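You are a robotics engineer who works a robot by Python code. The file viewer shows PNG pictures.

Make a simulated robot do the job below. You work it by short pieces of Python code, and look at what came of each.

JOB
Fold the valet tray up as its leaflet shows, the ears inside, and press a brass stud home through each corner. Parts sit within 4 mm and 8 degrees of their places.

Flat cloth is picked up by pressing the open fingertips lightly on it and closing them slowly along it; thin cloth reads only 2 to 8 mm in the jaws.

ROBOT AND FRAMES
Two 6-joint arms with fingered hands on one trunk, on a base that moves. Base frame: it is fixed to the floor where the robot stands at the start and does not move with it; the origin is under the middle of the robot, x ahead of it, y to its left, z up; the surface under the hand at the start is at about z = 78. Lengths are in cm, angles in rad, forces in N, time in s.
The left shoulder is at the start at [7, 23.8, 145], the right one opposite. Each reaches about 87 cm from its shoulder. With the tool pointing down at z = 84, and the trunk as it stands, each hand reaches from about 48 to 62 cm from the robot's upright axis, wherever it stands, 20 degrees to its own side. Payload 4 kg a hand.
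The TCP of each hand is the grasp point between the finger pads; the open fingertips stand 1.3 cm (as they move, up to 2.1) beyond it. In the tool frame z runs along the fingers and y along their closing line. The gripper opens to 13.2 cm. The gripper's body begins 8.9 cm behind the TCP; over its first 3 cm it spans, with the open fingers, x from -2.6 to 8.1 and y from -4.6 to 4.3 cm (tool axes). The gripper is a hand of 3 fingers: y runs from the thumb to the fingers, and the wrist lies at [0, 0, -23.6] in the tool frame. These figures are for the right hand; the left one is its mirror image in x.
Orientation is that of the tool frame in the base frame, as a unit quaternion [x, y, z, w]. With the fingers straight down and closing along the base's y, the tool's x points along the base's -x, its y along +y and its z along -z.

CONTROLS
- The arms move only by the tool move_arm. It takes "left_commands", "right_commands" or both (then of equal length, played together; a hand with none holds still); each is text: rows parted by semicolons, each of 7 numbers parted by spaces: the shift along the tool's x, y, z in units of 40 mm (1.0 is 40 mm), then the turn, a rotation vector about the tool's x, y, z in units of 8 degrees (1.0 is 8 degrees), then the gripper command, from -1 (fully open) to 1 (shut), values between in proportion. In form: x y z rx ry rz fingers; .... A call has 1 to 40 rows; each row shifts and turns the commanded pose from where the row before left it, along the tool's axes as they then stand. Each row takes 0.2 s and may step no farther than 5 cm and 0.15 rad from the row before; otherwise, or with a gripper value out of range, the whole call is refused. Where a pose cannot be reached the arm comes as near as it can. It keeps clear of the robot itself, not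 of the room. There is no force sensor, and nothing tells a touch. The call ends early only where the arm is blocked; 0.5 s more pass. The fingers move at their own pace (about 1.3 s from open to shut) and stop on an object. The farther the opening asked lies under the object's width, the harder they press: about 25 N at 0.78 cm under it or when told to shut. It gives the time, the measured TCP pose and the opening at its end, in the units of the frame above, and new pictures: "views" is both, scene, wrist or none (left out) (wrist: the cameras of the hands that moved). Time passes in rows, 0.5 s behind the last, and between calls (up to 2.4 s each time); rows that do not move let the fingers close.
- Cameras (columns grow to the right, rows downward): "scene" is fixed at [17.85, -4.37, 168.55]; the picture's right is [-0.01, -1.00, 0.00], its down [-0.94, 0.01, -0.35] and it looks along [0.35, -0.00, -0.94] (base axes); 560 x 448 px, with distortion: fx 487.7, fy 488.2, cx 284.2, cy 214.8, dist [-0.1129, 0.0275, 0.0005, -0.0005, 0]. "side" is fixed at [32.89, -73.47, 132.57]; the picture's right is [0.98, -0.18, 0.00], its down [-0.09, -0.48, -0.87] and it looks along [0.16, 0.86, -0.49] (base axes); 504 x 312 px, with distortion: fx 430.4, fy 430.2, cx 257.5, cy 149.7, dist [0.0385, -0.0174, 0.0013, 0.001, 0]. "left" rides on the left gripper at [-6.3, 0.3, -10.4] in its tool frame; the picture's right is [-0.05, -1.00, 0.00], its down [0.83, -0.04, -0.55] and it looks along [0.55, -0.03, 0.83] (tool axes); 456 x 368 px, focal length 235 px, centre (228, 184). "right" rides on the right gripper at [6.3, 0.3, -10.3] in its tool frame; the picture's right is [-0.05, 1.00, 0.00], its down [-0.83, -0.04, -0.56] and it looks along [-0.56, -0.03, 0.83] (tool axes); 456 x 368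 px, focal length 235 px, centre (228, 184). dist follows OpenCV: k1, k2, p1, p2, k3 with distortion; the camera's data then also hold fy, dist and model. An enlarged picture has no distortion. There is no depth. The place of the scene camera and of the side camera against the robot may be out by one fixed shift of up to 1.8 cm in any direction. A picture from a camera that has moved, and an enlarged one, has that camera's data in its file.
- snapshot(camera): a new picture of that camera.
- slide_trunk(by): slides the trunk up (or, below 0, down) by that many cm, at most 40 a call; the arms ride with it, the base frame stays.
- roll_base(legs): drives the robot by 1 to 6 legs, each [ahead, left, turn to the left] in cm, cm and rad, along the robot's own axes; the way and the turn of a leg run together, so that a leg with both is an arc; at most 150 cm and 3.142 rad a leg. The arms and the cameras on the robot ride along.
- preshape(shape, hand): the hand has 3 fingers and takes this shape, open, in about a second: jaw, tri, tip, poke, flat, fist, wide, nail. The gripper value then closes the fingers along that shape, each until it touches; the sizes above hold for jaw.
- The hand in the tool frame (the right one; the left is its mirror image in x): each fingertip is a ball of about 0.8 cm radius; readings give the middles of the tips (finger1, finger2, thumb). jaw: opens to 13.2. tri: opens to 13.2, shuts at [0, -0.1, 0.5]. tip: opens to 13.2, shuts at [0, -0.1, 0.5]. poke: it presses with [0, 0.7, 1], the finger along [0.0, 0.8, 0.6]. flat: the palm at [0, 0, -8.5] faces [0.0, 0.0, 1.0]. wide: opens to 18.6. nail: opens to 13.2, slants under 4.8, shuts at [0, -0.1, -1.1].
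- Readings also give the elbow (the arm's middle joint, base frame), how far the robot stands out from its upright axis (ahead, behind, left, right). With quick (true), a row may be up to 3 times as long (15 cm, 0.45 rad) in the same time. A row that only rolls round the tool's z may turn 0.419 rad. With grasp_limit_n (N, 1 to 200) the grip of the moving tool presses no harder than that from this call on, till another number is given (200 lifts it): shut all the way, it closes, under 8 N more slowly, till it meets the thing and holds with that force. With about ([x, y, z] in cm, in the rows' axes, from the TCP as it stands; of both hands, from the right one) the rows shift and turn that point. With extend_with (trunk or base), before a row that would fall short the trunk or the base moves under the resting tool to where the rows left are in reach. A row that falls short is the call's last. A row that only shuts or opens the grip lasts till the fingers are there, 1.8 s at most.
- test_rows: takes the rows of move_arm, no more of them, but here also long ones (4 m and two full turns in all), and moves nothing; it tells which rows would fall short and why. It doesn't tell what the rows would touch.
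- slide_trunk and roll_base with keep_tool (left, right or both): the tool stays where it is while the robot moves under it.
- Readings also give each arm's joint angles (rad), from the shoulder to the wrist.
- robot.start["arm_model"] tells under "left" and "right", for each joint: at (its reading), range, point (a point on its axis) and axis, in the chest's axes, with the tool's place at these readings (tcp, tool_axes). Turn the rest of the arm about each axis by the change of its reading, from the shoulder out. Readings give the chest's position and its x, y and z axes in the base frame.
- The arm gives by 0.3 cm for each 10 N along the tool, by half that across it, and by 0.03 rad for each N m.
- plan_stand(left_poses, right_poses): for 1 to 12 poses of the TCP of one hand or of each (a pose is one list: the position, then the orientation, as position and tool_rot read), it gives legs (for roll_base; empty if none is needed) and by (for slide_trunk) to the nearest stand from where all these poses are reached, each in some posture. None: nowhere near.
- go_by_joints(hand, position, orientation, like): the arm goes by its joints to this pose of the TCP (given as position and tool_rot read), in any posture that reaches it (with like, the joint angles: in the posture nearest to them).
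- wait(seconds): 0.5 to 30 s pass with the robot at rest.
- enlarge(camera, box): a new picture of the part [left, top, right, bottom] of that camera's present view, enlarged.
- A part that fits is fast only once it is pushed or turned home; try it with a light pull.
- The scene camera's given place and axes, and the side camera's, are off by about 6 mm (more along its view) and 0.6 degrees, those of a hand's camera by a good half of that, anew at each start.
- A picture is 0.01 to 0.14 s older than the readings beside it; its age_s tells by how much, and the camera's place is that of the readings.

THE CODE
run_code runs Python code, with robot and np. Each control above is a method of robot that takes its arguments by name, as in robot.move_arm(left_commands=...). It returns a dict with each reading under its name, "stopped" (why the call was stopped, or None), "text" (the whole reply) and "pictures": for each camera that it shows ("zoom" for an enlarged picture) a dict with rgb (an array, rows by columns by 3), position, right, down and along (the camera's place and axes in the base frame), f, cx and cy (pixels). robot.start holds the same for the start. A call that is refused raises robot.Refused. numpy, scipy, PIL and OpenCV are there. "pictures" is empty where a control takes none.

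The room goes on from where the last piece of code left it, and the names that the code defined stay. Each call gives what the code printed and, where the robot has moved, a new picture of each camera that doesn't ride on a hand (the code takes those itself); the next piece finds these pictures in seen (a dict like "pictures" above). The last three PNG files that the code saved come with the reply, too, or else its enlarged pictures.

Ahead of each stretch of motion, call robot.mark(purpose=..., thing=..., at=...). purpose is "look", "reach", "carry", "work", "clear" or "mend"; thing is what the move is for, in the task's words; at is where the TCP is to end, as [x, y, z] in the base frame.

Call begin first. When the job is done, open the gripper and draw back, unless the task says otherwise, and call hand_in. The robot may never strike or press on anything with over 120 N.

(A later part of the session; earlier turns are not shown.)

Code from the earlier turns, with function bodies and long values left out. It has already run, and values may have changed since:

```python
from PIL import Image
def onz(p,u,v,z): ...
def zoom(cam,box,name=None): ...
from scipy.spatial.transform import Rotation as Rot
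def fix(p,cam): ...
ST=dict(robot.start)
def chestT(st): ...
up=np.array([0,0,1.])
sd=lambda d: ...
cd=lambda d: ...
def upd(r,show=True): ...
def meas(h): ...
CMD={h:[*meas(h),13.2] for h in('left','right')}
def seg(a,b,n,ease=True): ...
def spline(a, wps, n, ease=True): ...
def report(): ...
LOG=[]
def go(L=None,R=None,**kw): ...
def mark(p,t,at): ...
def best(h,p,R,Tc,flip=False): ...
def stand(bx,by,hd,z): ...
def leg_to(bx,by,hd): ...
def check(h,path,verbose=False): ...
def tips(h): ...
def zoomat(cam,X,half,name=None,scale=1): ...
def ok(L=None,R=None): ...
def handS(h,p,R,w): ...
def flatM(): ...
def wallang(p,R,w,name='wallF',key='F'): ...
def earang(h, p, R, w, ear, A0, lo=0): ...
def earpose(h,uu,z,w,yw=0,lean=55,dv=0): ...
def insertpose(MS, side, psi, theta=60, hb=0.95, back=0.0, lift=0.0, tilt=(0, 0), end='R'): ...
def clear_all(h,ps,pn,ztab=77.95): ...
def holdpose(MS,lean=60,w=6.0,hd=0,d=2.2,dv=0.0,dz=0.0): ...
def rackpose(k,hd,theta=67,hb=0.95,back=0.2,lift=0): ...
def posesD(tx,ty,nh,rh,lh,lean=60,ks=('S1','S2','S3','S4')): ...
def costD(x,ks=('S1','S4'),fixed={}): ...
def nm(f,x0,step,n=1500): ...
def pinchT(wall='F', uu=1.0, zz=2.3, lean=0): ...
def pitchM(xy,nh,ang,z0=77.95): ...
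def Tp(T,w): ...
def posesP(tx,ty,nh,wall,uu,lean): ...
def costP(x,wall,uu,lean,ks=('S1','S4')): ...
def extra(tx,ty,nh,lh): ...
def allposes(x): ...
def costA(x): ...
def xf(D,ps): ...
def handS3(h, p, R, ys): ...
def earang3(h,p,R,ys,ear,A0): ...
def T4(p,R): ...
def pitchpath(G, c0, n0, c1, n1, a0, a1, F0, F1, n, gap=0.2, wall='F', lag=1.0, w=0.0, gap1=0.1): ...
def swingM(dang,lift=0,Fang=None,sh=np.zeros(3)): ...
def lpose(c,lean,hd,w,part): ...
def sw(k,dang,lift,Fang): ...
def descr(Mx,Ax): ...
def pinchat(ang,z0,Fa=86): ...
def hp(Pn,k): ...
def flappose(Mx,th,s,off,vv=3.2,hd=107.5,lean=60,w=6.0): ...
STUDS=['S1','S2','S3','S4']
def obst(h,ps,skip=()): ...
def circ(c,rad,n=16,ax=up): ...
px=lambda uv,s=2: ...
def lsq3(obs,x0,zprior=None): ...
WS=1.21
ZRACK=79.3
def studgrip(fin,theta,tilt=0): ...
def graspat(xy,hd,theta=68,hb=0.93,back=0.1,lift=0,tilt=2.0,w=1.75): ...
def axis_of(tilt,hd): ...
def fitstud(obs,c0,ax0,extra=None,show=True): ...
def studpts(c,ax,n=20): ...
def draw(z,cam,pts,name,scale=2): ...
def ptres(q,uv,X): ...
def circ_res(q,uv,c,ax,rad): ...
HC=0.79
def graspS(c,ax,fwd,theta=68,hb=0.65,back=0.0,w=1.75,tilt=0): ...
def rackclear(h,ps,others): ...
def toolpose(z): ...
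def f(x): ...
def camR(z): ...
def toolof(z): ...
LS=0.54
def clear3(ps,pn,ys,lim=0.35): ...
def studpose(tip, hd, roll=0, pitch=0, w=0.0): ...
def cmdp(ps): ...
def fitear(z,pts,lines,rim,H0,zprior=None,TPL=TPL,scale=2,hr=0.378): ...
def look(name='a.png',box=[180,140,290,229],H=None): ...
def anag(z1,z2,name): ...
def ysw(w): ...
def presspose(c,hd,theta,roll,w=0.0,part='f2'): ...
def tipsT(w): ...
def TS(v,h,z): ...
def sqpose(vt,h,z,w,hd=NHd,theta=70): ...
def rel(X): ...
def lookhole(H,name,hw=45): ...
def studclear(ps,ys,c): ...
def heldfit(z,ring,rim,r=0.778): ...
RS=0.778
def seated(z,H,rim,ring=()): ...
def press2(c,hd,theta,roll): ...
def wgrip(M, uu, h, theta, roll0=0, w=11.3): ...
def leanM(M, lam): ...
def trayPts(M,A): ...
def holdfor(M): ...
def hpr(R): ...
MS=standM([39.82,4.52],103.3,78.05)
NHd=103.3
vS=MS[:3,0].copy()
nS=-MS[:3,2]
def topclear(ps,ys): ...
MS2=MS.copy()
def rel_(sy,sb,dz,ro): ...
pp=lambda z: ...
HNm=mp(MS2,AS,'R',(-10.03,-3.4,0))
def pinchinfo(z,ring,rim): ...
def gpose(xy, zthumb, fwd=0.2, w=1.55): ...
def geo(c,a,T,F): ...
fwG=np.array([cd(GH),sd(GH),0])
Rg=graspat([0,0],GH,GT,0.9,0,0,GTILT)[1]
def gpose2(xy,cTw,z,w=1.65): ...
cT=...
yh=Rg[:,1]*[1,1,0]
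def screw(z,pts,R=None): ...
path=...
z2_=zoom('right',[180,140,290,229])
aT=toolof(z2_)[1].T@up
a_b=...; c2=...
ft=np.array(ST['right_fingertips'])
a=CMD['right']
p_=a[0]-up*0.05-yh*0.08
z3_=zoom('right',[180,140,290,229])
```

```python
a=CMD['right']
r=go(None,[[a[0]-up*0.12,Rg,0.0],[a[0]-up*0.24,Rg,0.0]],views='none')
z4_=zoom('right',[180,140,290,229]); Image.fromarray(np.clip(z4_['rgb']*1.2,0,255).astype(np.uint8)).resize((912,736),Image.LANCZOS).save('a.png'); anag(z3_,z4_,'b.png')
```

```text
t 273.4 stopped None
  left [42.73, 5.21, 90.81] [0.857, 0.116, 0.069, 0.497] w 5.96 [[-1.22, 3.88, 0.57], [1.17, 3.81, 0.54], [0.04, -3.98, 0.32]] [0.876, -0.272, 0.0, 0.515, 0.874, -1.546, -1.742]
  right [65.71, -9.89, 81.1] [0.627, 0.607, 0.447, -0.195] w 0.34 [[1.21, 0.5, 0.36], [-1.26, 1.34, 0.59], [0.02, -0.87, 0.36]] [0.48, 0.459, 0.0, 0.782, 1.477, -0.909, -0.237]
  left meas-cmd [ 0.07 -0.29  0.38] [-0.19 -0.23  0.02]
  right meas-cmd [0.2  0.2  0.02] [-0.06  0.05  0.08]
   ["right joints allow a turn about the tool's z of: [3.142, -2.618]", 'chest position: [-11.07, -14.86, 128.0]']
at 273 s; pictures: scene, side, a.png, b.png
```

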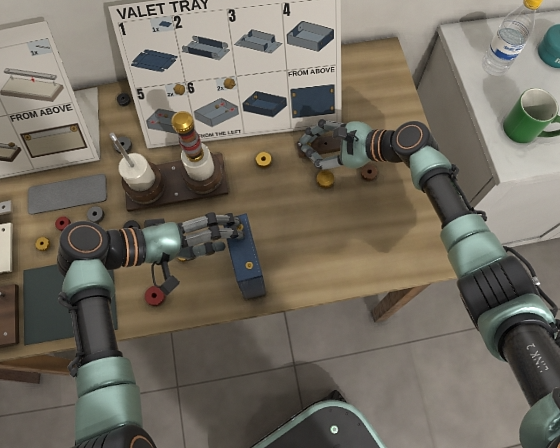

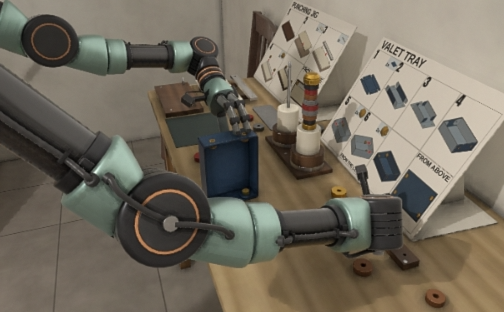

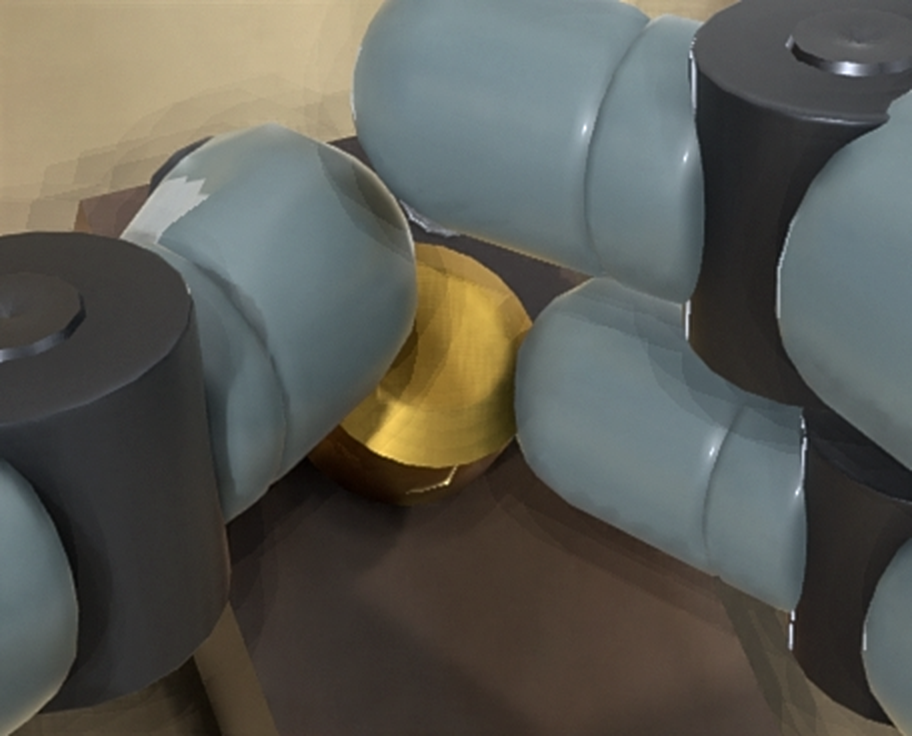

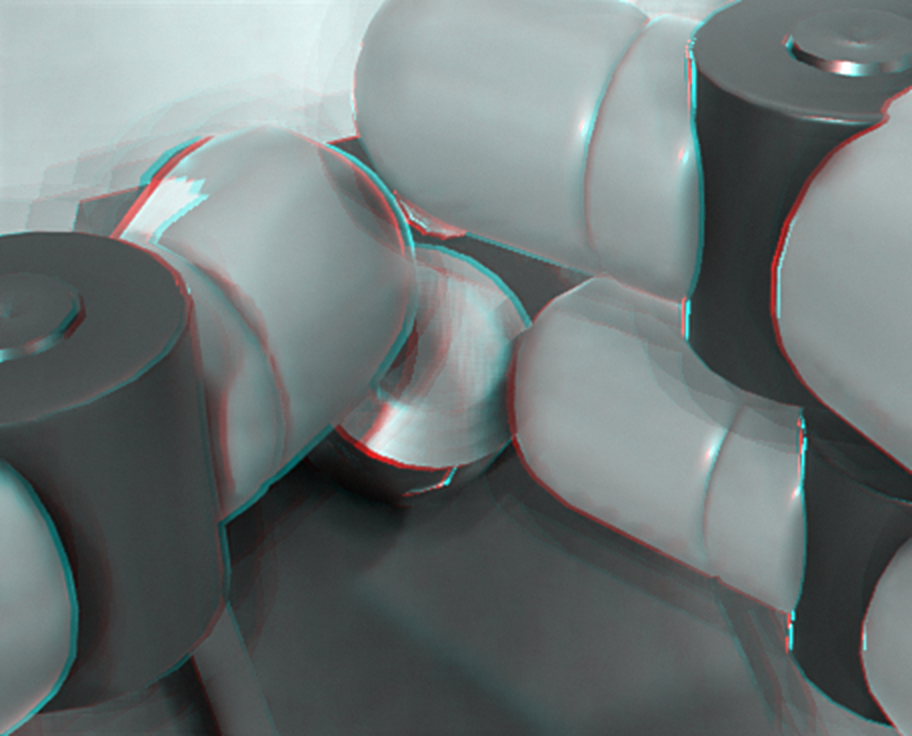

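```python
import inspect
from PIL import Image
a=robot.snapshot(camera='right'); Image.fromarray(a['pictures']['right']['rgb']).resize((912,736),Image.LANCZOS).save('r.png')
z1=zoomat('scene',np.array([65.5,-9.9,80.5]),45,'s.png')
z2=zoomat('side',np.array([65.5,-9.9,80.5]),45,'d.png')
```

```text
at 273 s; pictures: r.png, s.png, d.png
```

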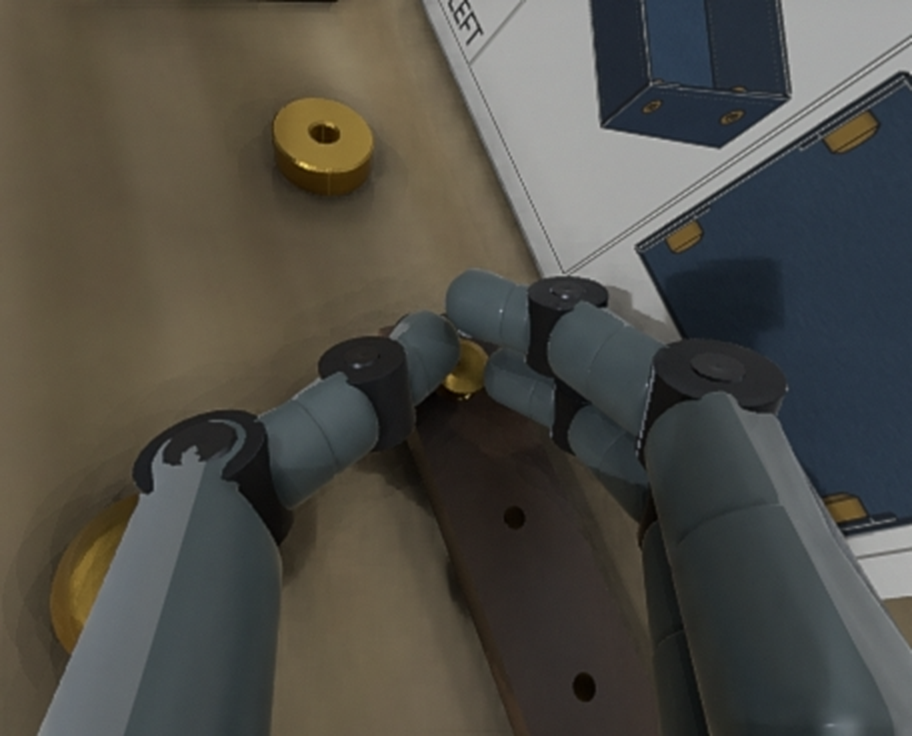

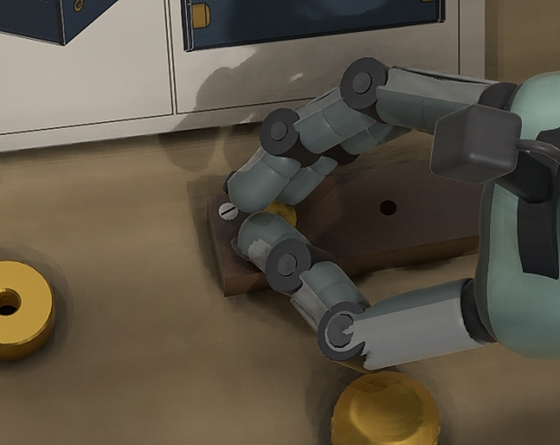

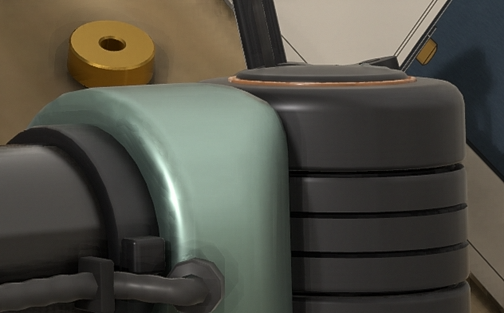

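```python
print(cT,aT,LS,WS,ZRACK,HC)
Tc=chestT(ST)
xy=np.array([66.1,-9.86])
for th in (60,63,66,69,72):
    for hd in (30,36,42,48,54,60,68,76):
        g=graspat(xy,hd,th,hb=1.1,back=0.1,tilt=2.0,w=1.8)
        q,m=best('right',g[0],g[1],Tc)
        o=obst('right',g,skip=STUDS)
        X_,r_,N_=handS('right',*g)
        print(th,hd,'m %.2f'%m,[x for x in o if x[0]<1.2],rackclear('right',g,[]))
```

```text
@lru_cache(200)
[-1.46  0.    0.96] [ 0.8   0.3  -0.53] 0.54 1.21 79.3 0.79
60 30 m 0.29 [(-0.01, 'tnail', 'rack')] {'tnail': -0.01}
60 36 m 0.29 [(-0.01, 'tnail', 'rack')] {'tnail': -0.01}
60 42 m 0.33 [(-0.01, 'tnail', 'rack')] {'tnail': -0.01}
60 48 m 0.40 [(-0.01, 'tnail', 'rack'), (0.91, 't2', 'cap')] {'tnail': -0.01}
60 54 m 0.49 [(-0.01, 'tnail', 'rack'), (0.54, 't2', 'cap')] {'tnail': -0.01}
60 60 m 0.60 [(-0.01, 'tnail', 'rack'), (0.37, 't2', 'cap')] {'tnail': -0.01}
60 68 m 0.51 [(0.02, 'tnail', 'rack'), (0.31, 't1', 'cap')] {'tnail': 0.02}
60 76 m -0.31 [(0.19, 'tnail', 'rack'), (0.35, 't2', 'cap')] {}
63 30 m 0.21 [(0.01, 'tnail', 'rack')] {'tnail': 0.01}
63 36 m 0.22 [(0.01, 'tnail', 'rack')] {'tnail': 0.01}
63 42 m 0.27 [(0.01, 'tnail', 'rack'), (1.03, 't2', 'cap')] {'tnail': 0.01}
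63 48 m 0.35 [(0.01, 'tnail', 'rack'), (0.64, 't2', 'cap')] {'tnail': 0.01}
63 54 m 0.46 [(0.01, 'tnail', 'rack'), (0.3, 't2', 'cap')] {'tnail': 0.01}
63 60 m 0.58 [(0.01, 'tnail', 'rack'), (0.11, 't2', 'cap')] {'tnail': 0.01}
63 68 m 0.47 [(0.02, 'tnail', 'rack'), (0.09, 't1', 'cap')] {'tnail': 0.02}
63 76 m -0.45 [(0.11, 't2', 'cap'), (0.17, 'tnail', 'rack')] {}
66 30 m 0.12 [(0.04, 'tnail', 'rack')] {'tnail': 0.04}
66 36 m 0.15 [(0.04, 'tnail', 'rack'), (1.14, 't2', 'cap')] {'tnail': 0.04}
66 42 m 0.22 [(0.04, 'tnail', 'rack'), (0.73, 't2', 'cap')] {'tnail': 0.04}
66 48 m 0.32 [(0.04, 'tnail', 'rack'), (0.37, 't2', 'cap')] {'tnail': 0.04}
66 54 m 0.44 [(0.04, 'tnail', 'rack'), (0.07, 't2', 'cap')] {'tnail': 0.04}
66 60 m 0.57 [(-0.14, 't2', 'cap'), (0.04, 'tnail', 'rack')] {'tnail': 0.04}
66 68 m 0.40 [(-0.15, 't2', 'cap'), (0.04, 'tnail', 'rack')] {'tnail': 0.04}
66 76 m -0.60 [(-0.14, 't2', 'cap'), (0.16, 'tnail', 'rack')] {}
69 30 m 0.04 [(0.07, 'tnail', 'rack')] {'tnail': 0.07}
69 36 m 0.08 [(0.07, 'tnail', 'rack'), (0.83, 't2', 'cap')] {'tnail': 0.07}
69 42 m 0.18 [(0.07, 'tnail', 'rack'), (0.43, 't2', 'cap')] {'tnail': 0.07}
69 48 m 0.30 [(0.07, 'tnail', 'rack'), (0.11, 't2', 'cap')] {'tnail': 0.07}
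69 54 m 0.43 [(-0.15, 't2', 'cap'), (0.07, 'tnail', 'rack'), (0.92, 'box', 'brownw')] {'tnail': 0.07}
69 60 m 0.58 [(-0.39, 't2', 'cap'), (0.07, 'tnail', 'rack'), (0.92, 'box', 'brownw')] {'tnail': 0.07}
69 68 m 0.32 [(-0.4, 't2', 'cap'), (0.07, 'tnail', 'rack'), (0.98, 'box', 'brownw')] {'tnail': 0.07}
69 76 m -0.77 [(-0.39, 't2', 'cap'), (0.16, 'tnail', 'rack')] {}
72 30 m -0.05 [(0.11, 'tnail', 'rack'), (0.99, 't2', 'cap'), (1.03, 'box', 'table')] {'tnail': 0.11}
72 36 m 0.04 [(0.11, 'tnail', 'rack'), (0.53, 't2', 'cap'), (1.03, 'box', 'table')] {'tnail': 0.11}
72 42 m 0.16 [(0.11, 'tnail', 'rack'), (0.16, 't2', 'cap'), (1.03, 'box', 'table')] {'tnail': 0.11}
72 48 m 0.29 [(-0.13, 't2', 'cap'), (0.11, 'tnail', 'rack'), (0.69, 'box', 'brownw'), (1.03, 'box', 'table')] {'tnail': 0.11}
72 54 m 0.44 [(-0.37, 't2', 'cap'), (0.11, 'tnail', 'rack'), (0.17, 'box', 'brownw'), (1.03, 'box', 'table')] {'tnail': 0.11}
72 60 m 0.54 [(-0.64, 't2', 'cap'), (0.11, 'tnail', 'rack'), (0.16, 'box', 'brownw'), (1.03, 'box', 'table')] {'tnail': 0.11}
72 68 m 0.18 [(-0.65, 't2', 'cap'), (0.11, 'tnail', 'rack'), (0.25, 'box', 'brownw'), (1.03, 'box', 'table')] {'tnail': 0.11}
72 76 m -0.96 [(-0.64, 't2', 'cap'), (0.17, 'tnail', 'rack'), (1.03, 'box', 'table')] {}
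at 273 s; pictures: none, as the robot has not moved
```

```python
for th in (55,58,61):
  for hd in (80,85,90,95,99,104):
    for hb in (0.9,):
        g=graspat(xy,hd,th,hb=hb,back=0.2,tilt=0.0,w=1.3); g2=graspat(xy,hd,th,hb=hb,back=0.2,tilt=0.0,w=2.0)
        X_,r_,N_=handS('right',*g2)
        # leaflet: bottom edge from (72,-17.6) to (71.4,+10), leaning back
        m_=(X_[:,1]>-17.6-r_-1); k=np.argmax((X_[:,0]+r_)*m_)
        print(th,hd,rackclear('right',g,[]),rackclear('right',g2,[]),[x for x in obst('right',g2,skip=STUDS) if x[0]<1.5 and x[2]!='rack'],'maxx',N_[k],np.round(X_[k],1),round(X_[k,0]+r_[k],1))
gN=graspat(HNm[:2],NHd+44,59,hb=0.9,back=0.2,lift=HNm[2]-ZRACK,tilt=0,w=1.3)
pN=press2([HNm[0],HNm[1],80.0],NHd+34,68,2)
gR=graspat(xy,95,59,hb=0.9,back=0.2,tilt=0,w=2.0)
res=[]
x0,y0,t0=ST['robot x, y, heading']
for dx in (0,3,6,9,12):
  for dy in (0,-3,-6,-9):
    for dh in (-8,-4,0,4,8):
      for z in (110,114,118,122,125,128,131):
        T=stand(x0+dx,y0+dy,np.degrees(t0)+dh,z)
        ms=[best('left',*CMD['left'][:2],T)[1],best('right',*gR[:2],T)[1],best('right',*gN[:2],T)[1],best('right',*pN[:2],T)[1]]
        res.append((min(ms),dx,dy,dh,z,np.round(ms,2)))
res.sort(key=lambda r:-r[0])
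for r in res[:12]: print(r)
print([r for r in res if r[1:4]==(0,0,0)])
```

```text
55 80 {'f20tip': 0.11, 't0tip': -0.0, 'tnail': 0.03} {'t0tip': -0.02} [(0.4, 't1', 'cap'), (0.91, 'tnail', 'table')] maxx f22 [ 69.8 -14.1  84. ] 70.8
55 85 {'f20tip': 0.11, 't0tip': 0.0, 'tnail': 0.09} {'t0tip': -0.01} [(0.59, 't2', 'cap'), (0.91, 'tnail', 'table')] maxx f22 [ 70.1 -13.8  84. ] 71.1
55 90 {'f20tip': 0.11, 't0tip': 0.0, 'tnail': 0.15} {'t0tip': -0.0} [(0.9, 't2', 'cap'), (0.91, 'tnail', 'table')] maxx f22 [ 70.5 -13.4  84. ] 71.4
55 95 {'f20tip': 0.11, 't0tip': 0.0} {'t0tip': -0.01} [(0.91, 'tnail', 'table'), (1.3, 't1', 'cap')] maxx f22 [ 70.8 -13.   84. ] 71.7
55 99 {'f20tip': 0.11, 't0tip': 0.0, 'f2nail': 0.14} {'t0tip': -0.01} [(0.91, 'tnail', 'table')] maxx f22 [ 71.  -12.7  84. ] 71.9
55 104 {'f20tip': 0.11, 't0tip': -0.0, 'f2nail': 0.1} {'t0tip': -0.03} [(0.91, 'tnail', 'table')] maxx palm [ 70.  -20.1  89.3] 72.7
58 80 {'f20tip': 0.11, 't0tip': -0.0, 'tnail': 0.01} {'t0tip': -0.03} [(0.18, 't2', 'cap'), (0.93, 'tnail', 'table')] maxx f22 [ 69.7 -14.3  83.8] 70.7
58 85 {'f20tip': 0.11, 't0tip': 0.0, 'tnail': 0.08} {'t0tip': -0.01} [(0.4, 't2', 'cap'), (0.93, 'tnail', 'table')] maxx f22 [ 70.1 -14.   83.8] 71.1
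58 90 {'f20tip': 0.11, 't0tip': 0.0, 'tnail': 0.14} {'t0tip': -0.01} [(0.76, 't2', 'cap'), (0.93, 'tnail', 'table')] maxx f22 [ 70.5 -13.6  83.8] 71.4
58 95 {'f20tip': 0.11, 't0tip': 0.0} {'t0tip': -0.01} [(0.93, 'tnail', 'table'), (1.21, 't1', 'cap')] maxx f22 [ 70.8 -13.2  83.8] 71.8
58 99 {'f20tip': 0.11, 't0tip': 0.0, 'f2nail': 0.14} {'t0tip': -0.02} [(0.93, 'tnail', 'table')] maxx f22 [ 71.  -12.9  83.8] 72.0
58 104 {'f20tip': 0.11, 't0tip': -0.0, 'f2nail': 0.1} {'t0tip': -0.03} [(0.93, 'tnail', 'table')] maxx palm [ 70.1 -20.6  88.7] 72.8
61 80 {'f20tip': 0.12, 't0tip': -0.0, 'tnail': -0.01} {'t0tip': -0.03} [(-0.05, 't2', 'cap'), (0.95, 'tnail', 'table')] maxx f22 [ 69.7 -14.5  83.6] 70.7
61 85 {'f20tip': 0.12, 't0tip': -0.0, 'tnail': 0.07} {'t0tip': -0.02} [(0.22, 't2', 'cap'), (0.95, 'tnail', 'table')] maxx f22 [ 70.1 -14.2  83.6] 71.1
61 90 {'f20tip': 0.12, 't0tip': 0.0, 'tnail': 0.13} {'t0tip': -0.01} [(0.63, 't2', 'cap'), (0.95, 'tnail', 'table')] maxx f22 [ 70.5 -13.8  83.6] 71.4
61 95 {'f20tip': 0.12, 't0tip': 0.0} {'t0tip': -0.01} [(0.95, 'tnail', 'table'), (1.14, 't2', 'cap')] maxx f22 [ 70.8 -13.4  83.6] 71.8
61 99 {'f20tip': 0.12, 't0tip': -0.0, 'f2nail': 0.14} {'t0tip': -0.02} [(0.95, 'tnail', 'table')] maxx f22 [ 71.  -13.1  83.6] 72.0
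61 104 {'f20tip': 0.12, 't0tip': -0.0, 'f2nail': 0.1} {'t0tip': -0.03} [(0.95, 'tnail', 'table')] maxx palm [ 70.2 -21.   88.1] 72.9
(np.float64(0.2816330533238798), 9, -9, 8, 131, array([0.3 , 0.47, 0.28, 0.36]))
(np.float64(0.24499517512080948), 9, -9, 4, 131, array([0.24, 0.33, 0.28, 0.34]))
(np.float64(0.22186438246998308), 9, -6, 4, 131, array([0.22, 0.38, 0.24, 0.3 ]))
(np.float64(0.2134496868436866), 9, -9, 8, 128, array([0.21, 0.67, 0.22, 0.32]))
(np.float64(0.1875179740859314), 12, -9, 8, 131, array([0.19, 0.72, 0.28, 0.37]))
(np.float64(0.18315278835380222), 6, -6, 4, 128, array([0.23, 0.25, 0.18, 0.26]))
(np.float64(0.1770387347094795), 9, -9, 4, 128, array([0.18, 0.57, 0.21, 0.29]))
(np.float64(0.1754824484636397), 6, -9, 8, 125, array([0.27, 0.59, 0.18, 0.28]))
(np.float64(0.16851623064916454), 12, -3, -4, 131, array([0.18, 0.47, 0.17, 0.23]))
(np.float64(0.1681351470037608), 9, -6, 0, 131, array([0.22, 0.17, 0.24, 0.29]))
(np.float64(0.16665522066408545), 6, -9, 0, 125, array([0.17, 0.29, 0.17, 0.23]))
(np.float64(0.1664725864582992), 9, -6, -4, 128, array([0.17, 0.32, 0.17, 0.22]))
[(np.float64(-0.09316104002554759), 0, 0, 0, 114, array([-0.09,  0.28, -0.09,  0.04])), (np.float64(-0.1344353109561407), 0, 0, 0, 110, array([-0.09,  0.45, -0.13,  0.02])), (np.float64(-0.5443575563826151), 0, 0, 0, 118, array([-0.07, -0.54, -0.04,  0.07])), (np.float64(-1.0731840972984694), 0, 0, 0, 122, array([-0.02, -1.07,  0.02,  0.1 ])), (np.float64(-1.5212633578770471), 0, 0, 0, 125, array([ 0.04, -1.52,  0.08,  0.14])), (np.float64(-2.0134506369342096), 0, 0, 0, 128, array([ 0.14, -2.01,  0.15,  0.18])), (np.float64(-2.54974593446996), 0, 0, 0, 131, array([-0.46, -2.55, -0.37,  0.13]))]
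at 273 s; pictures: none, as the robot has not moved
```

```python
import re
last=None
for t in LOG:
    m=re.search(r'robot x, y, heading: (.*)',t); s=re.search(r'stands out: (.*)',t)
    if m and m.group(1)!=last: 
        v=eval(m.group(1))
        if last is None or np.linalg.norm(np.array(v)-np.array(eval(last)))>0.5: print(m.group(1),s.group(1))
        last=m.group(1)
a=robot.snapshot(camera='scene'); Image.fromarray(a['pictures']['scene']['rgb']).resize((1120,896),Image.LANCZOS).save('s.png')
a=robot.snapshot(camera='side'); Image.fromarray(a['pictures']['side']['rgb']).resize((1008,624),Image.LANCZOS).save('d.png')
```

```text
[-9.87, -15.99, 0.509] [70.2, 27.1, 30.6, 29.8]
[-11.16, -14.69, 0.568] [64.4, 26.5, 30.1, 30.0]
at 273 s; pictures: s.png, d.png
```

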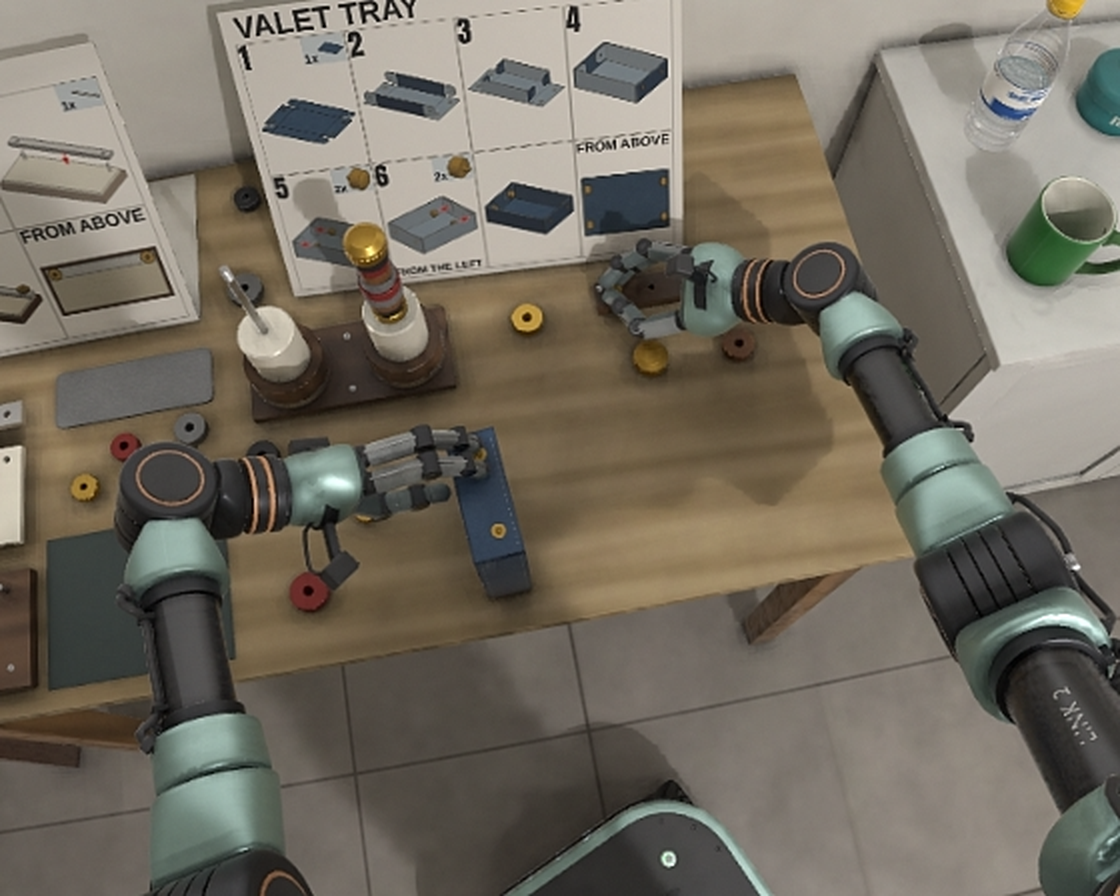

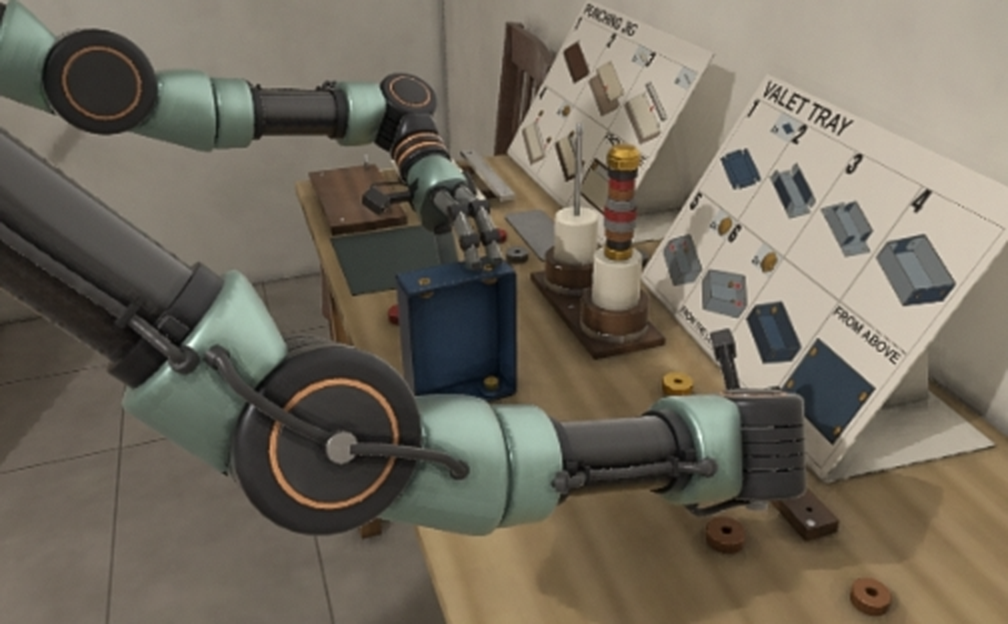

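```python
q=fix(robot.snapshot(camera='scene')['pictures']['scene'],'scene')
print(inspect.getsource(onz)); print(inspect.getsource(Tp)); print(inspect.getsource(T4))
print('leg',onz(q,(378,320),0),'base corner',onz(q,(340,397),25),onz(q,(340,392),10))
print(MS,MS2,vS,nS)
def flatM(xy,nh,z0=78.0):
    # tray on its base; the end that was on top points along heading nh
    n=np.array([cd(nh),sd(nh),0]); M=np.eye(4); M[:3,2]=up; M[:3,1]=n; M[:3,0]=np.cross(n,up); M[:3,3]=[xy[0],xy[1],z0]; return M
MF=flatM((40.5,0),NHd,78.15)
gR=graspat(xy,92,58,hb=0.9,back=0.2,tilt=0,w=2.0)
for st_ in [(9,-9,8,128),(9,-9,8,131),(9,-6,4,128),(6,-6,4,128),(8,-8,8,128),(8,-9,12,128)]:
    T=stand(x0+st_[0],y0+st_[1],np.degrees(t0)+st_[2],st_[3])
    print(st_,np.round([best('left',*CMD['left'][:2],T)[1],best('right',*gR[:2],T)[1],best('right',*gN[:2],T)[1],best('right',*pN[:2],T)[1]],2))
    for uu in(0,):
        for th in(70,80,90,100):
            A=wgrip(MS2,uu,3.0,th); B=wgrip(MF,uu,3.0,th)
            print('   ',uu,th,np.round([best('right',A[:3,3],A[:3,:3],T)[1],best('right',B[:3,3],B[:3,:3],T)[1]],2))
```

```text
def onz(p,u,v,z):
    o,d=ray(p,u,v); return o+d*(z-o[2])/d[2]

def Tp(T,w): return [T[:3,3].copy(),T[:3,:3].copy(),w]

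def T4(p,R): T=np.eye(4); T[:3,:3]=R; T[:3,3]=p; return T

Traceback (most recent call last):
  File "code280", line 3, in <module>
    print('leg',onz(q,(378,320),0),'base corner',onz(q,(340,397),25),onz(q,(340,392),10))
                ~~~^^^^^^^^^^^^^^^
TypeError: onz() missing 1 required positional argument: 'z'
at 273 s; pictures: none, as the robot has not moved
```

```python
print('leg',onz(q,378,320,0),'base corner',onz(q,340,397,25),onz(q,340,392,10))
print(MS,MS2,vS,nS)
def flatM(xy,nh,z0=78.0):
    # tray on its base; the end that was on top points along heading nh
    n=np.array([cd(nh),sd(nh),0]); M=np.eye(4); M[:3,2]=up; M[:3,1]=n; M[:3,0]=np.cross(n,up); M[:3,3]=[xy[0],xy[1],z0]; return M
MF=flatM((40.5,0),NHd,78.15)
gR=graspat(xy,92,58,hb=0.9,back=0.2,tilt=0,w=2.0)
for st_ in [(9,-9,8,128),(9,-9,8,131),(9,-6,4,128),(6,-6,4,128),(8,-8,8,128),(8,-9,12,128)]:
    T=stand(x0+st_[0],y0+st_[1],np.degrees(t0)+st_[2],st_[3])
    print(st_,np.round([best('left',*CMD['left'][:2],T)[1],best('right',*gR[:2],T)[1],best('right',*gN[:2],T)[1],best('right',*pN[:2],T)[1]],2))
    for uu in(0,):
        for th in(70,80,90,100):
            A=wgrip(MS2,uu,3.0,th); B=wgrip(MF,uu,3.0,th)
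            print('   ',uu,th,np.round([best('right',A[:3,3],A[:3,:3],T)[1],best('right',B[:3,3],B[:3,:3],T)[1]],2))
```

```text
leg [ 40.53 -36.86   0.  ] base corner [ 15.64 -19.61  25.  ] [ 16.98 -21.27  10.  ]
[[ 0.97  0.    0.23 39.82]
 [ 0.23  0.   -0.97  4.52]
 [-0.    1.   -0.   85.65]
 [ 0.    0.    0.    1.  ]] [[ 0.97  0.    0.23 40.15]
 [ 0.23  0.   -0.97  4.4 ]
 [-0.    1.   -0.   85.65]
 [ 0.    0.    0.    1.  ]] [ 0.97  0.23 -0.  ] [-0.23  0.97  0.  ]
(9, -9, 8, 128) [0.21 0.76 0.22 0.32]
    0 70 [ 0.77 -1.31]
    0 80 [ 0.89 -1.23]
    0 90 [ 0.84 -1.02]
    0 100 [ 0.72 -0.7 ]
(9, -9, 8, 131) [0.3  0.59 0.28 0.36]
    0 70 [ 0.88 -1.19]
    0 80 [ 0.88 -1.12]
    0 90 [ 0.8  -0.91]
    0 100 [ 0.66 -0.61]
(9, -6, 4, 128) [0.17 0.71 0.17 0.27]
    0 70 [ 0.77 -1.55]
    0 80 [ 0.82 -1.44]
    0 90 [ 0.77 -1.21]
    0 100 [ 0.66 -0.86]
(6, -6, 4, 128) [0.23 0.44 0.18 0.26]
    0 70 [ 0.79 -1.2 ]
    0 80 [ 0.8  -1.11]
    0 90 [ 0.75 -0.86]
    0 100 [ 0.63 -0.51]
(8, -8, 8, 128) [0.19 0.7  0.22 0.31]
    0 70 [ 0.78 -1.21]
    0 80 [ 0.89 -1.1 ]
    0 90 [ 0.83 -0.87]
    0 100 [ 0.7  -0.52]
(8, -9, 12, 128) [-0.38  0.77  0.25  0.36]
    0 70 [ 0.75 -0.97]
    0 80 [ 0.86 -0.84]
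    0 90 [ 0.83 -0.58]
    0 100 [ 0.64 -0.22]
at 273 s; pictures: none, as the robot has not moved
```

```python
cur=CMD['right']
hov=graspat(xy,80,58,hb=0.9,back=0.5,lift=2.2,tilt=0,w=2.1)
def ms(dx,dy,dh,z=128.0):
    T=stand(x0+dx,y0+dy,np.degrees(t0)+dh,z)
    return np.array([best('left',*CMD['left'][:2],T)[1],best('right',*gR[:2],T)[1],best('right',*gN[:2],T)[1],best('right',*pN[:2],T)[1]])
res=[]
for dx in (6,7,8,9,10):
  for dy in (-5,-7,-9,-11):
    for dh in (0,2,4,6,8):
        w_=min(ms(dx+a,dy+b,dh+c).min() for a,b,c in[(0,0,0),(1,0,0),(-1,0,0),(0,1,0),(0,-1,0),(0,0,1.5),(0,0,-1.5)])
        res.append((round(w_,2),dx,dy,dh,np.round(ms(dx,dy,dh),2)))
res.sort(key=lambda r:-r[0])
for r in res[:8]: print(r)
print(chestT(ST),stand(x0,y0,np.degrees(t0),128))
```

```text
(np.float64(0.21), 6, -9, 4, array([0.28, 0.39, 0.23, 0.29]))
(np.float64(0.21), 7, -9, 4, array([0.24, 0.5 , 0.22, 0.29]))
(np.float64(0.21), 7, -9, 6, array([0.27, 0.56, 0.22, 0.3 ]))
(np.float64(0.21), 7, -11, 4, array([0.25, 0.47, 0.26, 0.32]))
(np.float64(0.2), 7, -11, 2, array([0.23, 0.39, 0.26, 0.31]))
(np.float64(0.2), 8, -11, 6, array([0.24, 0.62, 0.25, 0.32]))
(np.float64(0.19), 7, -9, 2, array([0.22, 0.43, 0.22, 0.28]))
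(np.float64(0.19), 8, -9, 6, array([0.23, 0.65, 0.22, 0.3 ]))
[[  0.84  -0.54   0.   -11.07]
 [  0.54   0.84   0.   -14.86]
 [ -0.     0.     1.   128.  ]
 [  0.     0.     0.     1.  ]] [[  0.84  -0.54   0.   -10.92]
 [  0.54   0.84   0.   -14.42]
 [  0.     0.     1.   128.  ]
 [  0.     0.     0.     1.  ]]
at 273 s; pictures: none, as the robot has not moved
```

```python
hov=graspat(xy,69,58,hb=0.9,back=0.5,lift=2.4,tilt=1,w=2.1)
for s in np.linspace(0,1,6):
    T=stand(x0+7*s,y0-9*s,np.degrees(t0)+5*s,128)
    print(round(s,1),np.round([best('left',*CMD['left'][:2],T)[1],best('right',*hov[:2],T)[1]],2))
c0=CMD['right']
a=[c0[0]+up*0.05,c0[1],2.1]
path=[a,[a[0]+up*0.25,a[1],2.1]]; path+=seg(path[-1],hov,3)
print(ok(None,path))
leg=leg_to(x0+7,y0-9,np.degrees(t0)+5); print(leg)
```

```text
0.0 [0.14 0.68]
0.2 [0.17 0.75]
0.4 [0.22 0.72]
0.6 [0.29 0.69]
0.8 [0.28 0.66]
1.0 [0.25 0.64]
True
[0.5633094943887651, -11.391453567833244, 0.08726646259971649]
at 273 s; pictures: scene, side
```

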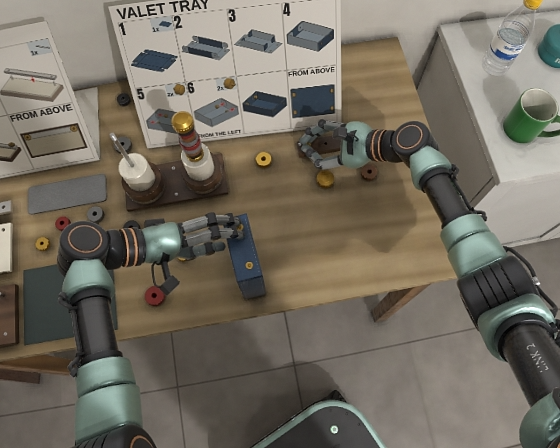

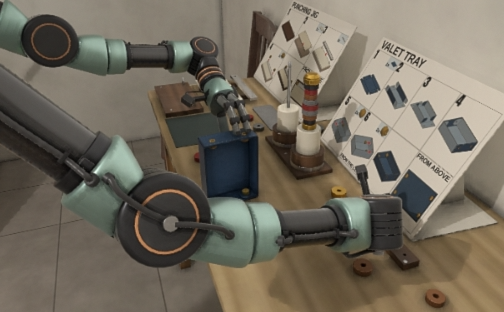

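```python
mark('mend','last brass stud',hov[0])
r=go(None,path,views='none')
print(tips('right'))
Lm0=meas('left'); Rm0=meas('right')
r=robot.roll_base(legs=[leg],keep_tool='both'); upd(r); LOG.append(r['text']); print(r['text'])
report(); print('left moved',meas('left')[0]-Lm0[0],'right moved',meas('right')[0]-Rm0[0])
z=zoom('right',[180,140,290,229],'z.png')
```

```text
t 275.5 stopped None
  left [42.78, 5.21, 90.78] [0.857, 0.115, 0.068, 0.498] w 5.95 [[-1.22, 3.88, 0.57], [1.17, 3.81, 0.54], [0.04, -3.98, 0.32]] [0.874, -0.272, 0.0, 0.52, 0.874, -1.548, -1.742]
  right [65.77, -10.11, 83.26] [0.622, 0.615, 0.445, -0.191] w 2.12 [[1.12, 1.72, 0.44], [-1.28, 1.85, 0.5], [0.04, -2.01, 0.49]] [0.445, 0.487, 0.0, 0.899, 1.431, -0.932, -0.143]
  left meas-cmd [ 0.12 -0.29  0.35] [-0.29 -0.2  -0.15]
  right meas-cmd [ 0.09  0.21 -0.07] [ 0.04  0.23 -0.18]
   ["right joints allow a turn about the tool's z of: [3.142, -2.793]", 'chest position: [-11.06, -14.95, 127.99]']
[[ 67.35  -9.39  84.44]
 [ 67.86 -10.79  82.56]
 [ 64.04  -9.36  82.41]]
t 278.5 stopped None
  left [42.55, 5.7, 90.78] [0.857, 0.118, 0.069, 0.496] w 6.0 [[-1.22, 3.88, 0.57], [1.17, 3.81, 0.54], [0.04, -3.98, 0.32]] [0.806, -0.178, 0.0, 0.67, 0.901, -1.744, -1.773]
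  right [65.61, -9.53, 83.31] [0.62, 0.619, 0.441, -0.192] w 2.12 [[1.12, 1.72, 0.44], [-1.28, 1.85, 0.5], [0.04, -2.01, 0.49]] [0.187, 0.44, 0.0, 1.321, 1.211, -0.794, 0.213]
time_s: 278.5
left_position: [42.55, 5.7, 90.78]
left_tool_rot: [0.857, 0.118, 0.069, 0.496]
left_grip_width: 6.0
left_shape: wide
left_fingertips: [[-1.22, 3.88, 0.57], [1.17, 3.81, 0.54], [0.04, -3.98, 0.32]]
left_joint angles: [0.806, -0.178, 0.0, 0.67, 0.901, -1.744, -1.773]
left_elbow: [9.55, 10.21, 108.59]
right_position: [65.61, -9.53, 83.31]
right_tool_rot: [0.62, 0.619, 0.441, -0.192]
right_grip_width: 2.12
right_shape: wide
right_fingertips: [[1.12, 1.72, 0.44], [-1.28, 1.85, 0.5], [0.04, -2.01, 0.49]]
right_joint angles: [0.187, 0.44, 0.0, 1.321, 1.211, -0.794, 0.213]
right_elbow: [30.71, -44.05, 100.38]
trunk travel left (down, up): [-72.6, 21.4]
robot x, y, heading: [-4.31, -23.68, 0.662]
stands out: [67.6, 26.1, 30.0, 48.3]
chest position: [-3.99, -23.69, 127.81]
chest axes: [[0.7876, 0.6162, -0.0022], [-0.6162, 0.7876, 0.0009], [0.0023, 0.0007, 1.0]]
  left meas-cmd [-0.11  0.2   0.35] [-0.11 -0.1   0.22]
  right meas-cmd [-0.07  0.79 -0.02] [-0.33  0.4   0.39]
left moved [-0.23  0.49  0.  ] right moved [-0.16  0.58  0.05]
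at 279 s; pictures: scene, side, z.png
```

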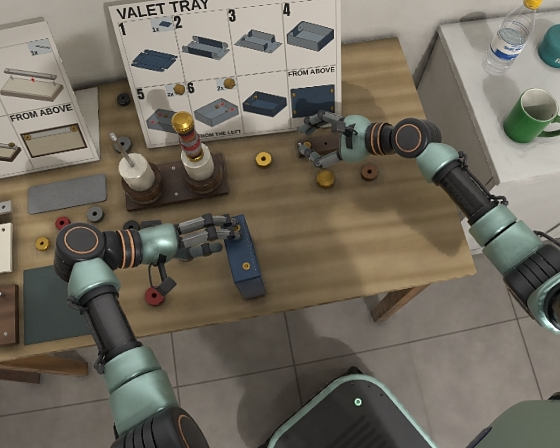

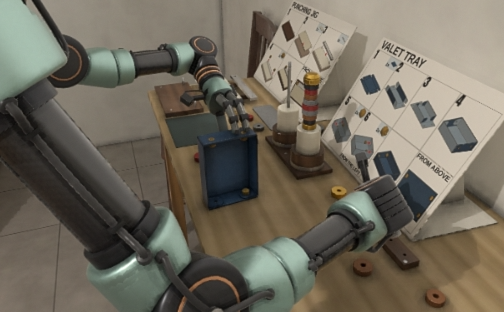

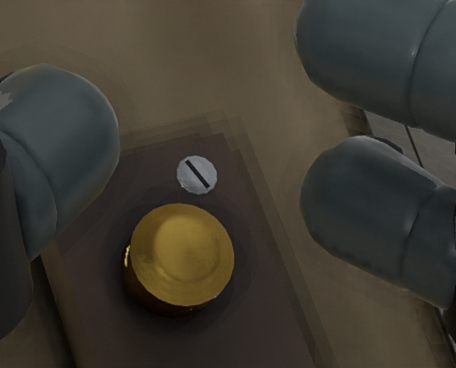

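```python
CMD['left'][0]=CMD['left'][0]+np.array([-0.23,0.49,0]); CMD['right'][0]=CMD['right'][0]+np.array([-0.16,0.58,0.05])
CMD['right'][1]=Rot.from_rotvec(np.radians([-0.35,0.2,0.5])).as_matrix()@CMD['right'][1]
CMD['left'][1]=Rot.from_rotvec(np.radians([0.1,0.1,0.35])).as_matrix()@CMD['left'][1]
zs=zoomat('side',np.array([40,3,85]),55,'d.png',2)
zc=zoomat('scene',np.array([40,3,85]),60,'s.png',2)
```

```text
at 279 s; pictures: d.png, s.png
```

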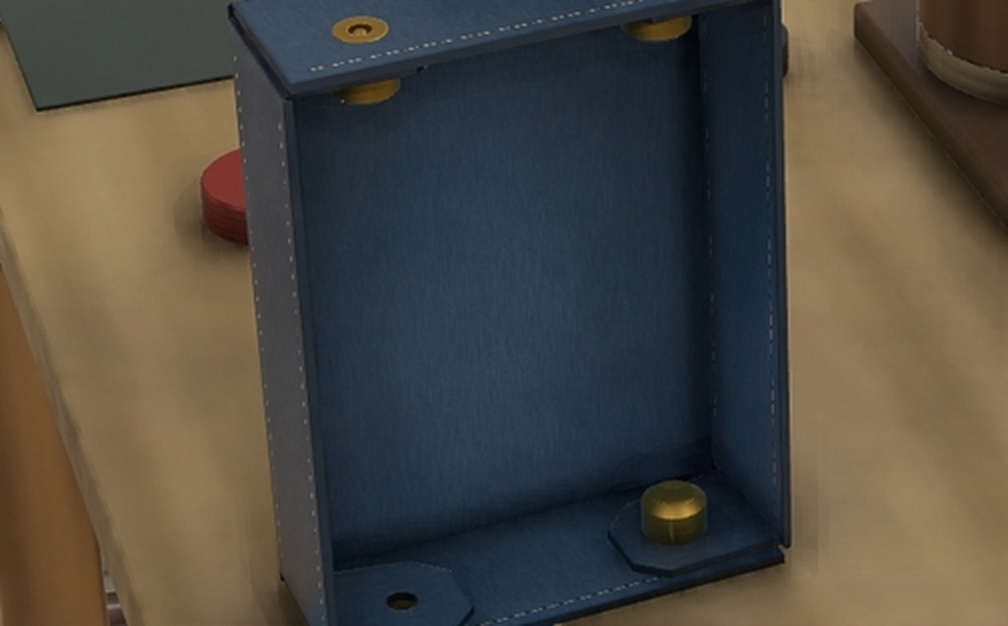

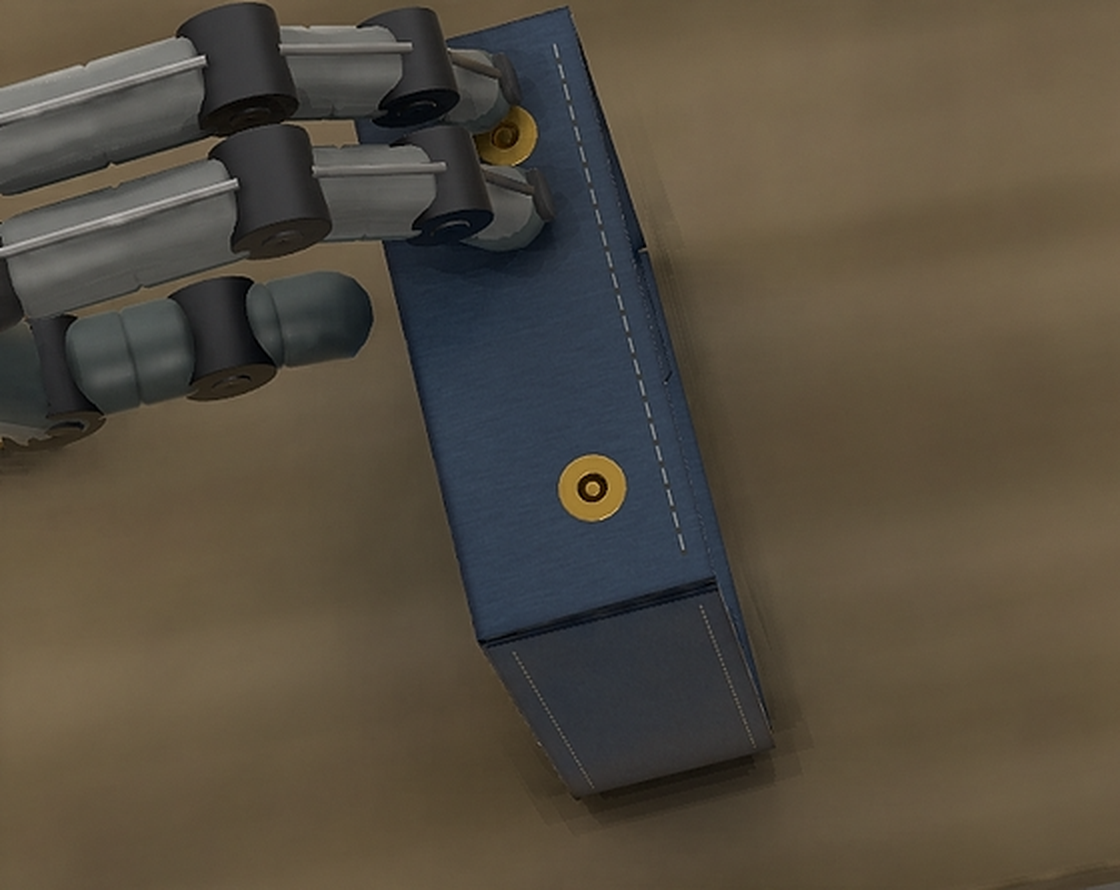

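```python
qs_=fix(zc,'scene')
for nm_,uv,z_ in[('top stud N',(592,488),93.27),('top stud F',(506,136),93.27),('top back N',(477,641),93.2),('top front N',(717,578),93.2),('top front F',(570,8),93.2),('bot back N',(575,797),78.25),('bot front N',(774,747),78.3)]:
    X=onz(qs_,*px(uv),z_); d=X-MS[:3,3]; print(nm_,X,'v %.2f h %.2f'%(d@vS,-d@nS))
# stud in rack seen from the hand
Image.fromarray(z['rgb']).resize((912,736),Image.LANCZOS).save('z.png')
```

```text
top stud N [37.04  1.74 93.27] v -3.35 h 2.07
top stud F [43.63  3.34 93.27] v 3.44 h 2.03
top back N [34.36  3.73 93.2 ] v -5.50 h -0.49
top front N [35.39 -0.46 93.2 ] v -5.46 h 3.83
top front F [46.11  2.2  93.2 ] v 5.59 h 3.70
bot back N [34.37  3.22 78.25] v -5.60 h 0.01
bot front N [35.31 -0.88 78.3 ] v -5.63 h 4.22
at 279 s; pictures: z.png
```

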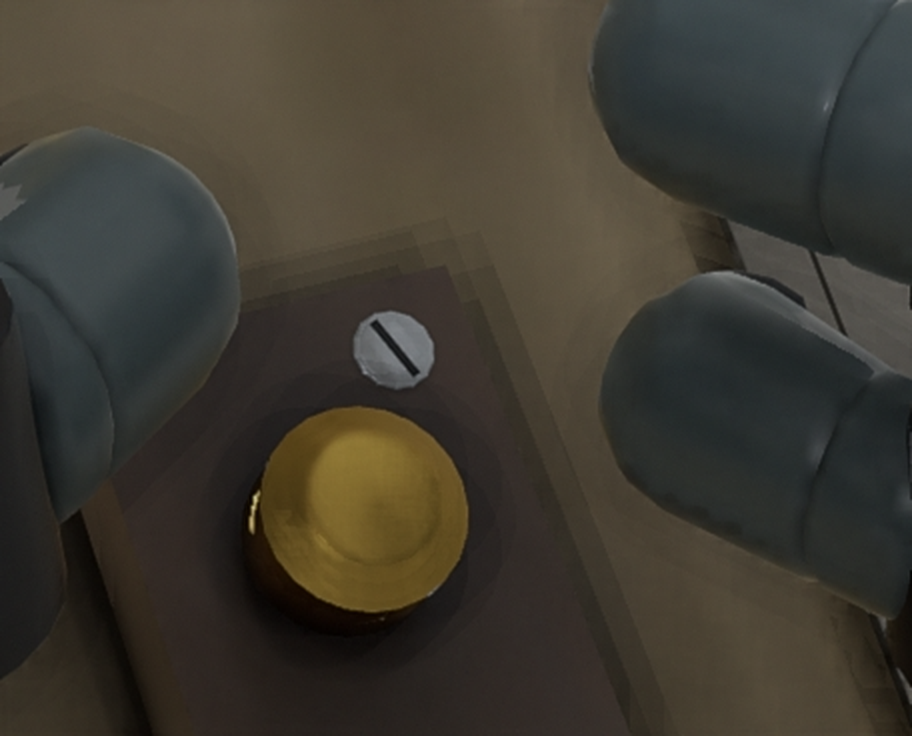

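```python
ring=[(262,500),(275,455),(310,420),(365,406),(420,422),(455,462),(468,515),(455,565),(420,600),(375,612),(320,598),(280,560)]
rim=[(245,545),(262,585),(300,620),(350,634),(400,622)]
qz=fix(z,'right')
obs=[(qz,px(uv),0,RS) for uv in rim]+[(qz,px(uv),HC,RS) for uv in ring]
c,ax=fitstud(obs,np.array([66.1,-9.86,79.4]),up.astype(float))
c,ax=fitstud(obs,np.array([66.1,-9.86,79.4]),up.astype(float),extra=lambda c,ax:[ax[0]*5,ax[1]*5])
pt,Rt_=toolof(z); print('tool in picture',pt,'meas',meas('right')[0],'cmd',CMD['right'][0])
# stud in the frame of my commanded pose
cc=CMD['right'][0]+CMD['right'][1]@(Rt_.T@(c-pt)); print('stud in cmd frame',cc)
for nm_,uv in[('corner',(447,266)),('edgeR',(640,735)),('edgeL',(160,735)),('edgeL2',(105,490)),('screw',(394,350))]:
    X=onz(qz,*px(uv),c[2]); d=X-c; ra=np.array([cd(99.3),sd(99.3),0]); print(nm_,'along %.2f left %.2f'%(d@ra,d@np.cross(up,ra)))
```

```text
stud [66.17 -9.88 79.46] tilt 3.4 hd -143.7 rms 0.007 max 0.014
stud [66.14 -9.91 79.47] tilt 0.1 hd -139.2 rms 0.015 max 0.026
tool in picture [65.6  -9.68 83.37] meas [65.61 -9.53 83.31] cmd [65.52 -9.74 83.38]
stud in cmd frame [66.07 -9.97 79.49]
corner along 1.95 left -1.66
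edgeR along -2.14 left -1.73
edgeL along -1.03 left 1.81
edgeL2 along 0.85 left 1.64
screw along 1.36 left -0.95
at 279 s; pictures: none, as the robot has not moved
```

```python
sxy=cc[:2].copy(); dzr=cc[2]-ZRACK
g1=graspat(sxy,93,58,hb=0.93+dzr,back=0.22,lift=0.35,tilt=1.2,w=2.1)
gm=graspat(sxy,88,58,hb=0.93+dzr,back=0.3,lift=1.5,tilt=1.2,w=2.1)
pR=spline(CMD['right'],[gm,g1],6)
l1=[CMD['left'][0]+np.array([0.12,-0.45,0]),CMD['left'][1],6.0]
pL=seg(CMD['left'],l1,6)
check('right',pR); check('left',pL)
for p_ in pR: print(studclear(p_,ysw(2.1),cc),[x for x in obst('right',p_,skip=STUDS) if x[0]<1.2])
if ok(pL,pR):
    mark('reach','last brass stud',g1[0])
    r=go(pL,pR,views='none')
    z=zoom('right',[180,140,290,229]); Image.fromarray(z['rgb']).resize((912,736),Image.LANCZOS).save('z.png')
```

```text
right min margin 0.54 max step 0.13 [ 0.52  0.45  0.74  1.46 -1.2  -0.44]
left min margin 0.25 max step 0.04 [ 0.82 -0.18  0.64  0.89 -1.73 -1.78]
(1.59, 'f20tip') []
(1.49, 't0tip') []
(1.29, 't0tip') []
(1.05, 't0tip') []
(0.69, 't0tip') []
(0.42, 't0tip') [(0.58, 't0tip', 'rack')]
t 280.9 stopped None
  left [42.71, 5.28, 90.86] [0.857, 0.119, 0.069, 0.497] w 5.94 [[-1.22, 3.88, 0.57], [1.17, 3.81, 0.54], [0.04, -3.98, 0.32]] [0.799, -0.187, 0.0, 0.682, 0.895, -1.742, -1.765]
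  right [66.37, -10.15, 81.39] [0.48, 0.73, 0.395, -0.283] w 2.12 [[1.12, 1.72, 0.44], [-1.28, 1.85, 0.5], [0.04, -2.01, 0.49]] [0.538, 0.449, 0.0, 0.709, 1.463, -1.203, -0.452]
  left meas-cmd [ 0.16 -0.26  0.43] [-0.31 -0.16 -0.04]
  right meas-cmd [ 0.5   0.14 -0.11] [0.17 0.37 0.01]
   ["left joints allow a turn about the tool's z of: [1.222, -4.712]", "right joints allow a turn about the tool's z of: [3.316, -2.443]", 'chest position: [-3.81, -23.64, 128.06]']
at 281 s; pictures: scene, side, z.png
```

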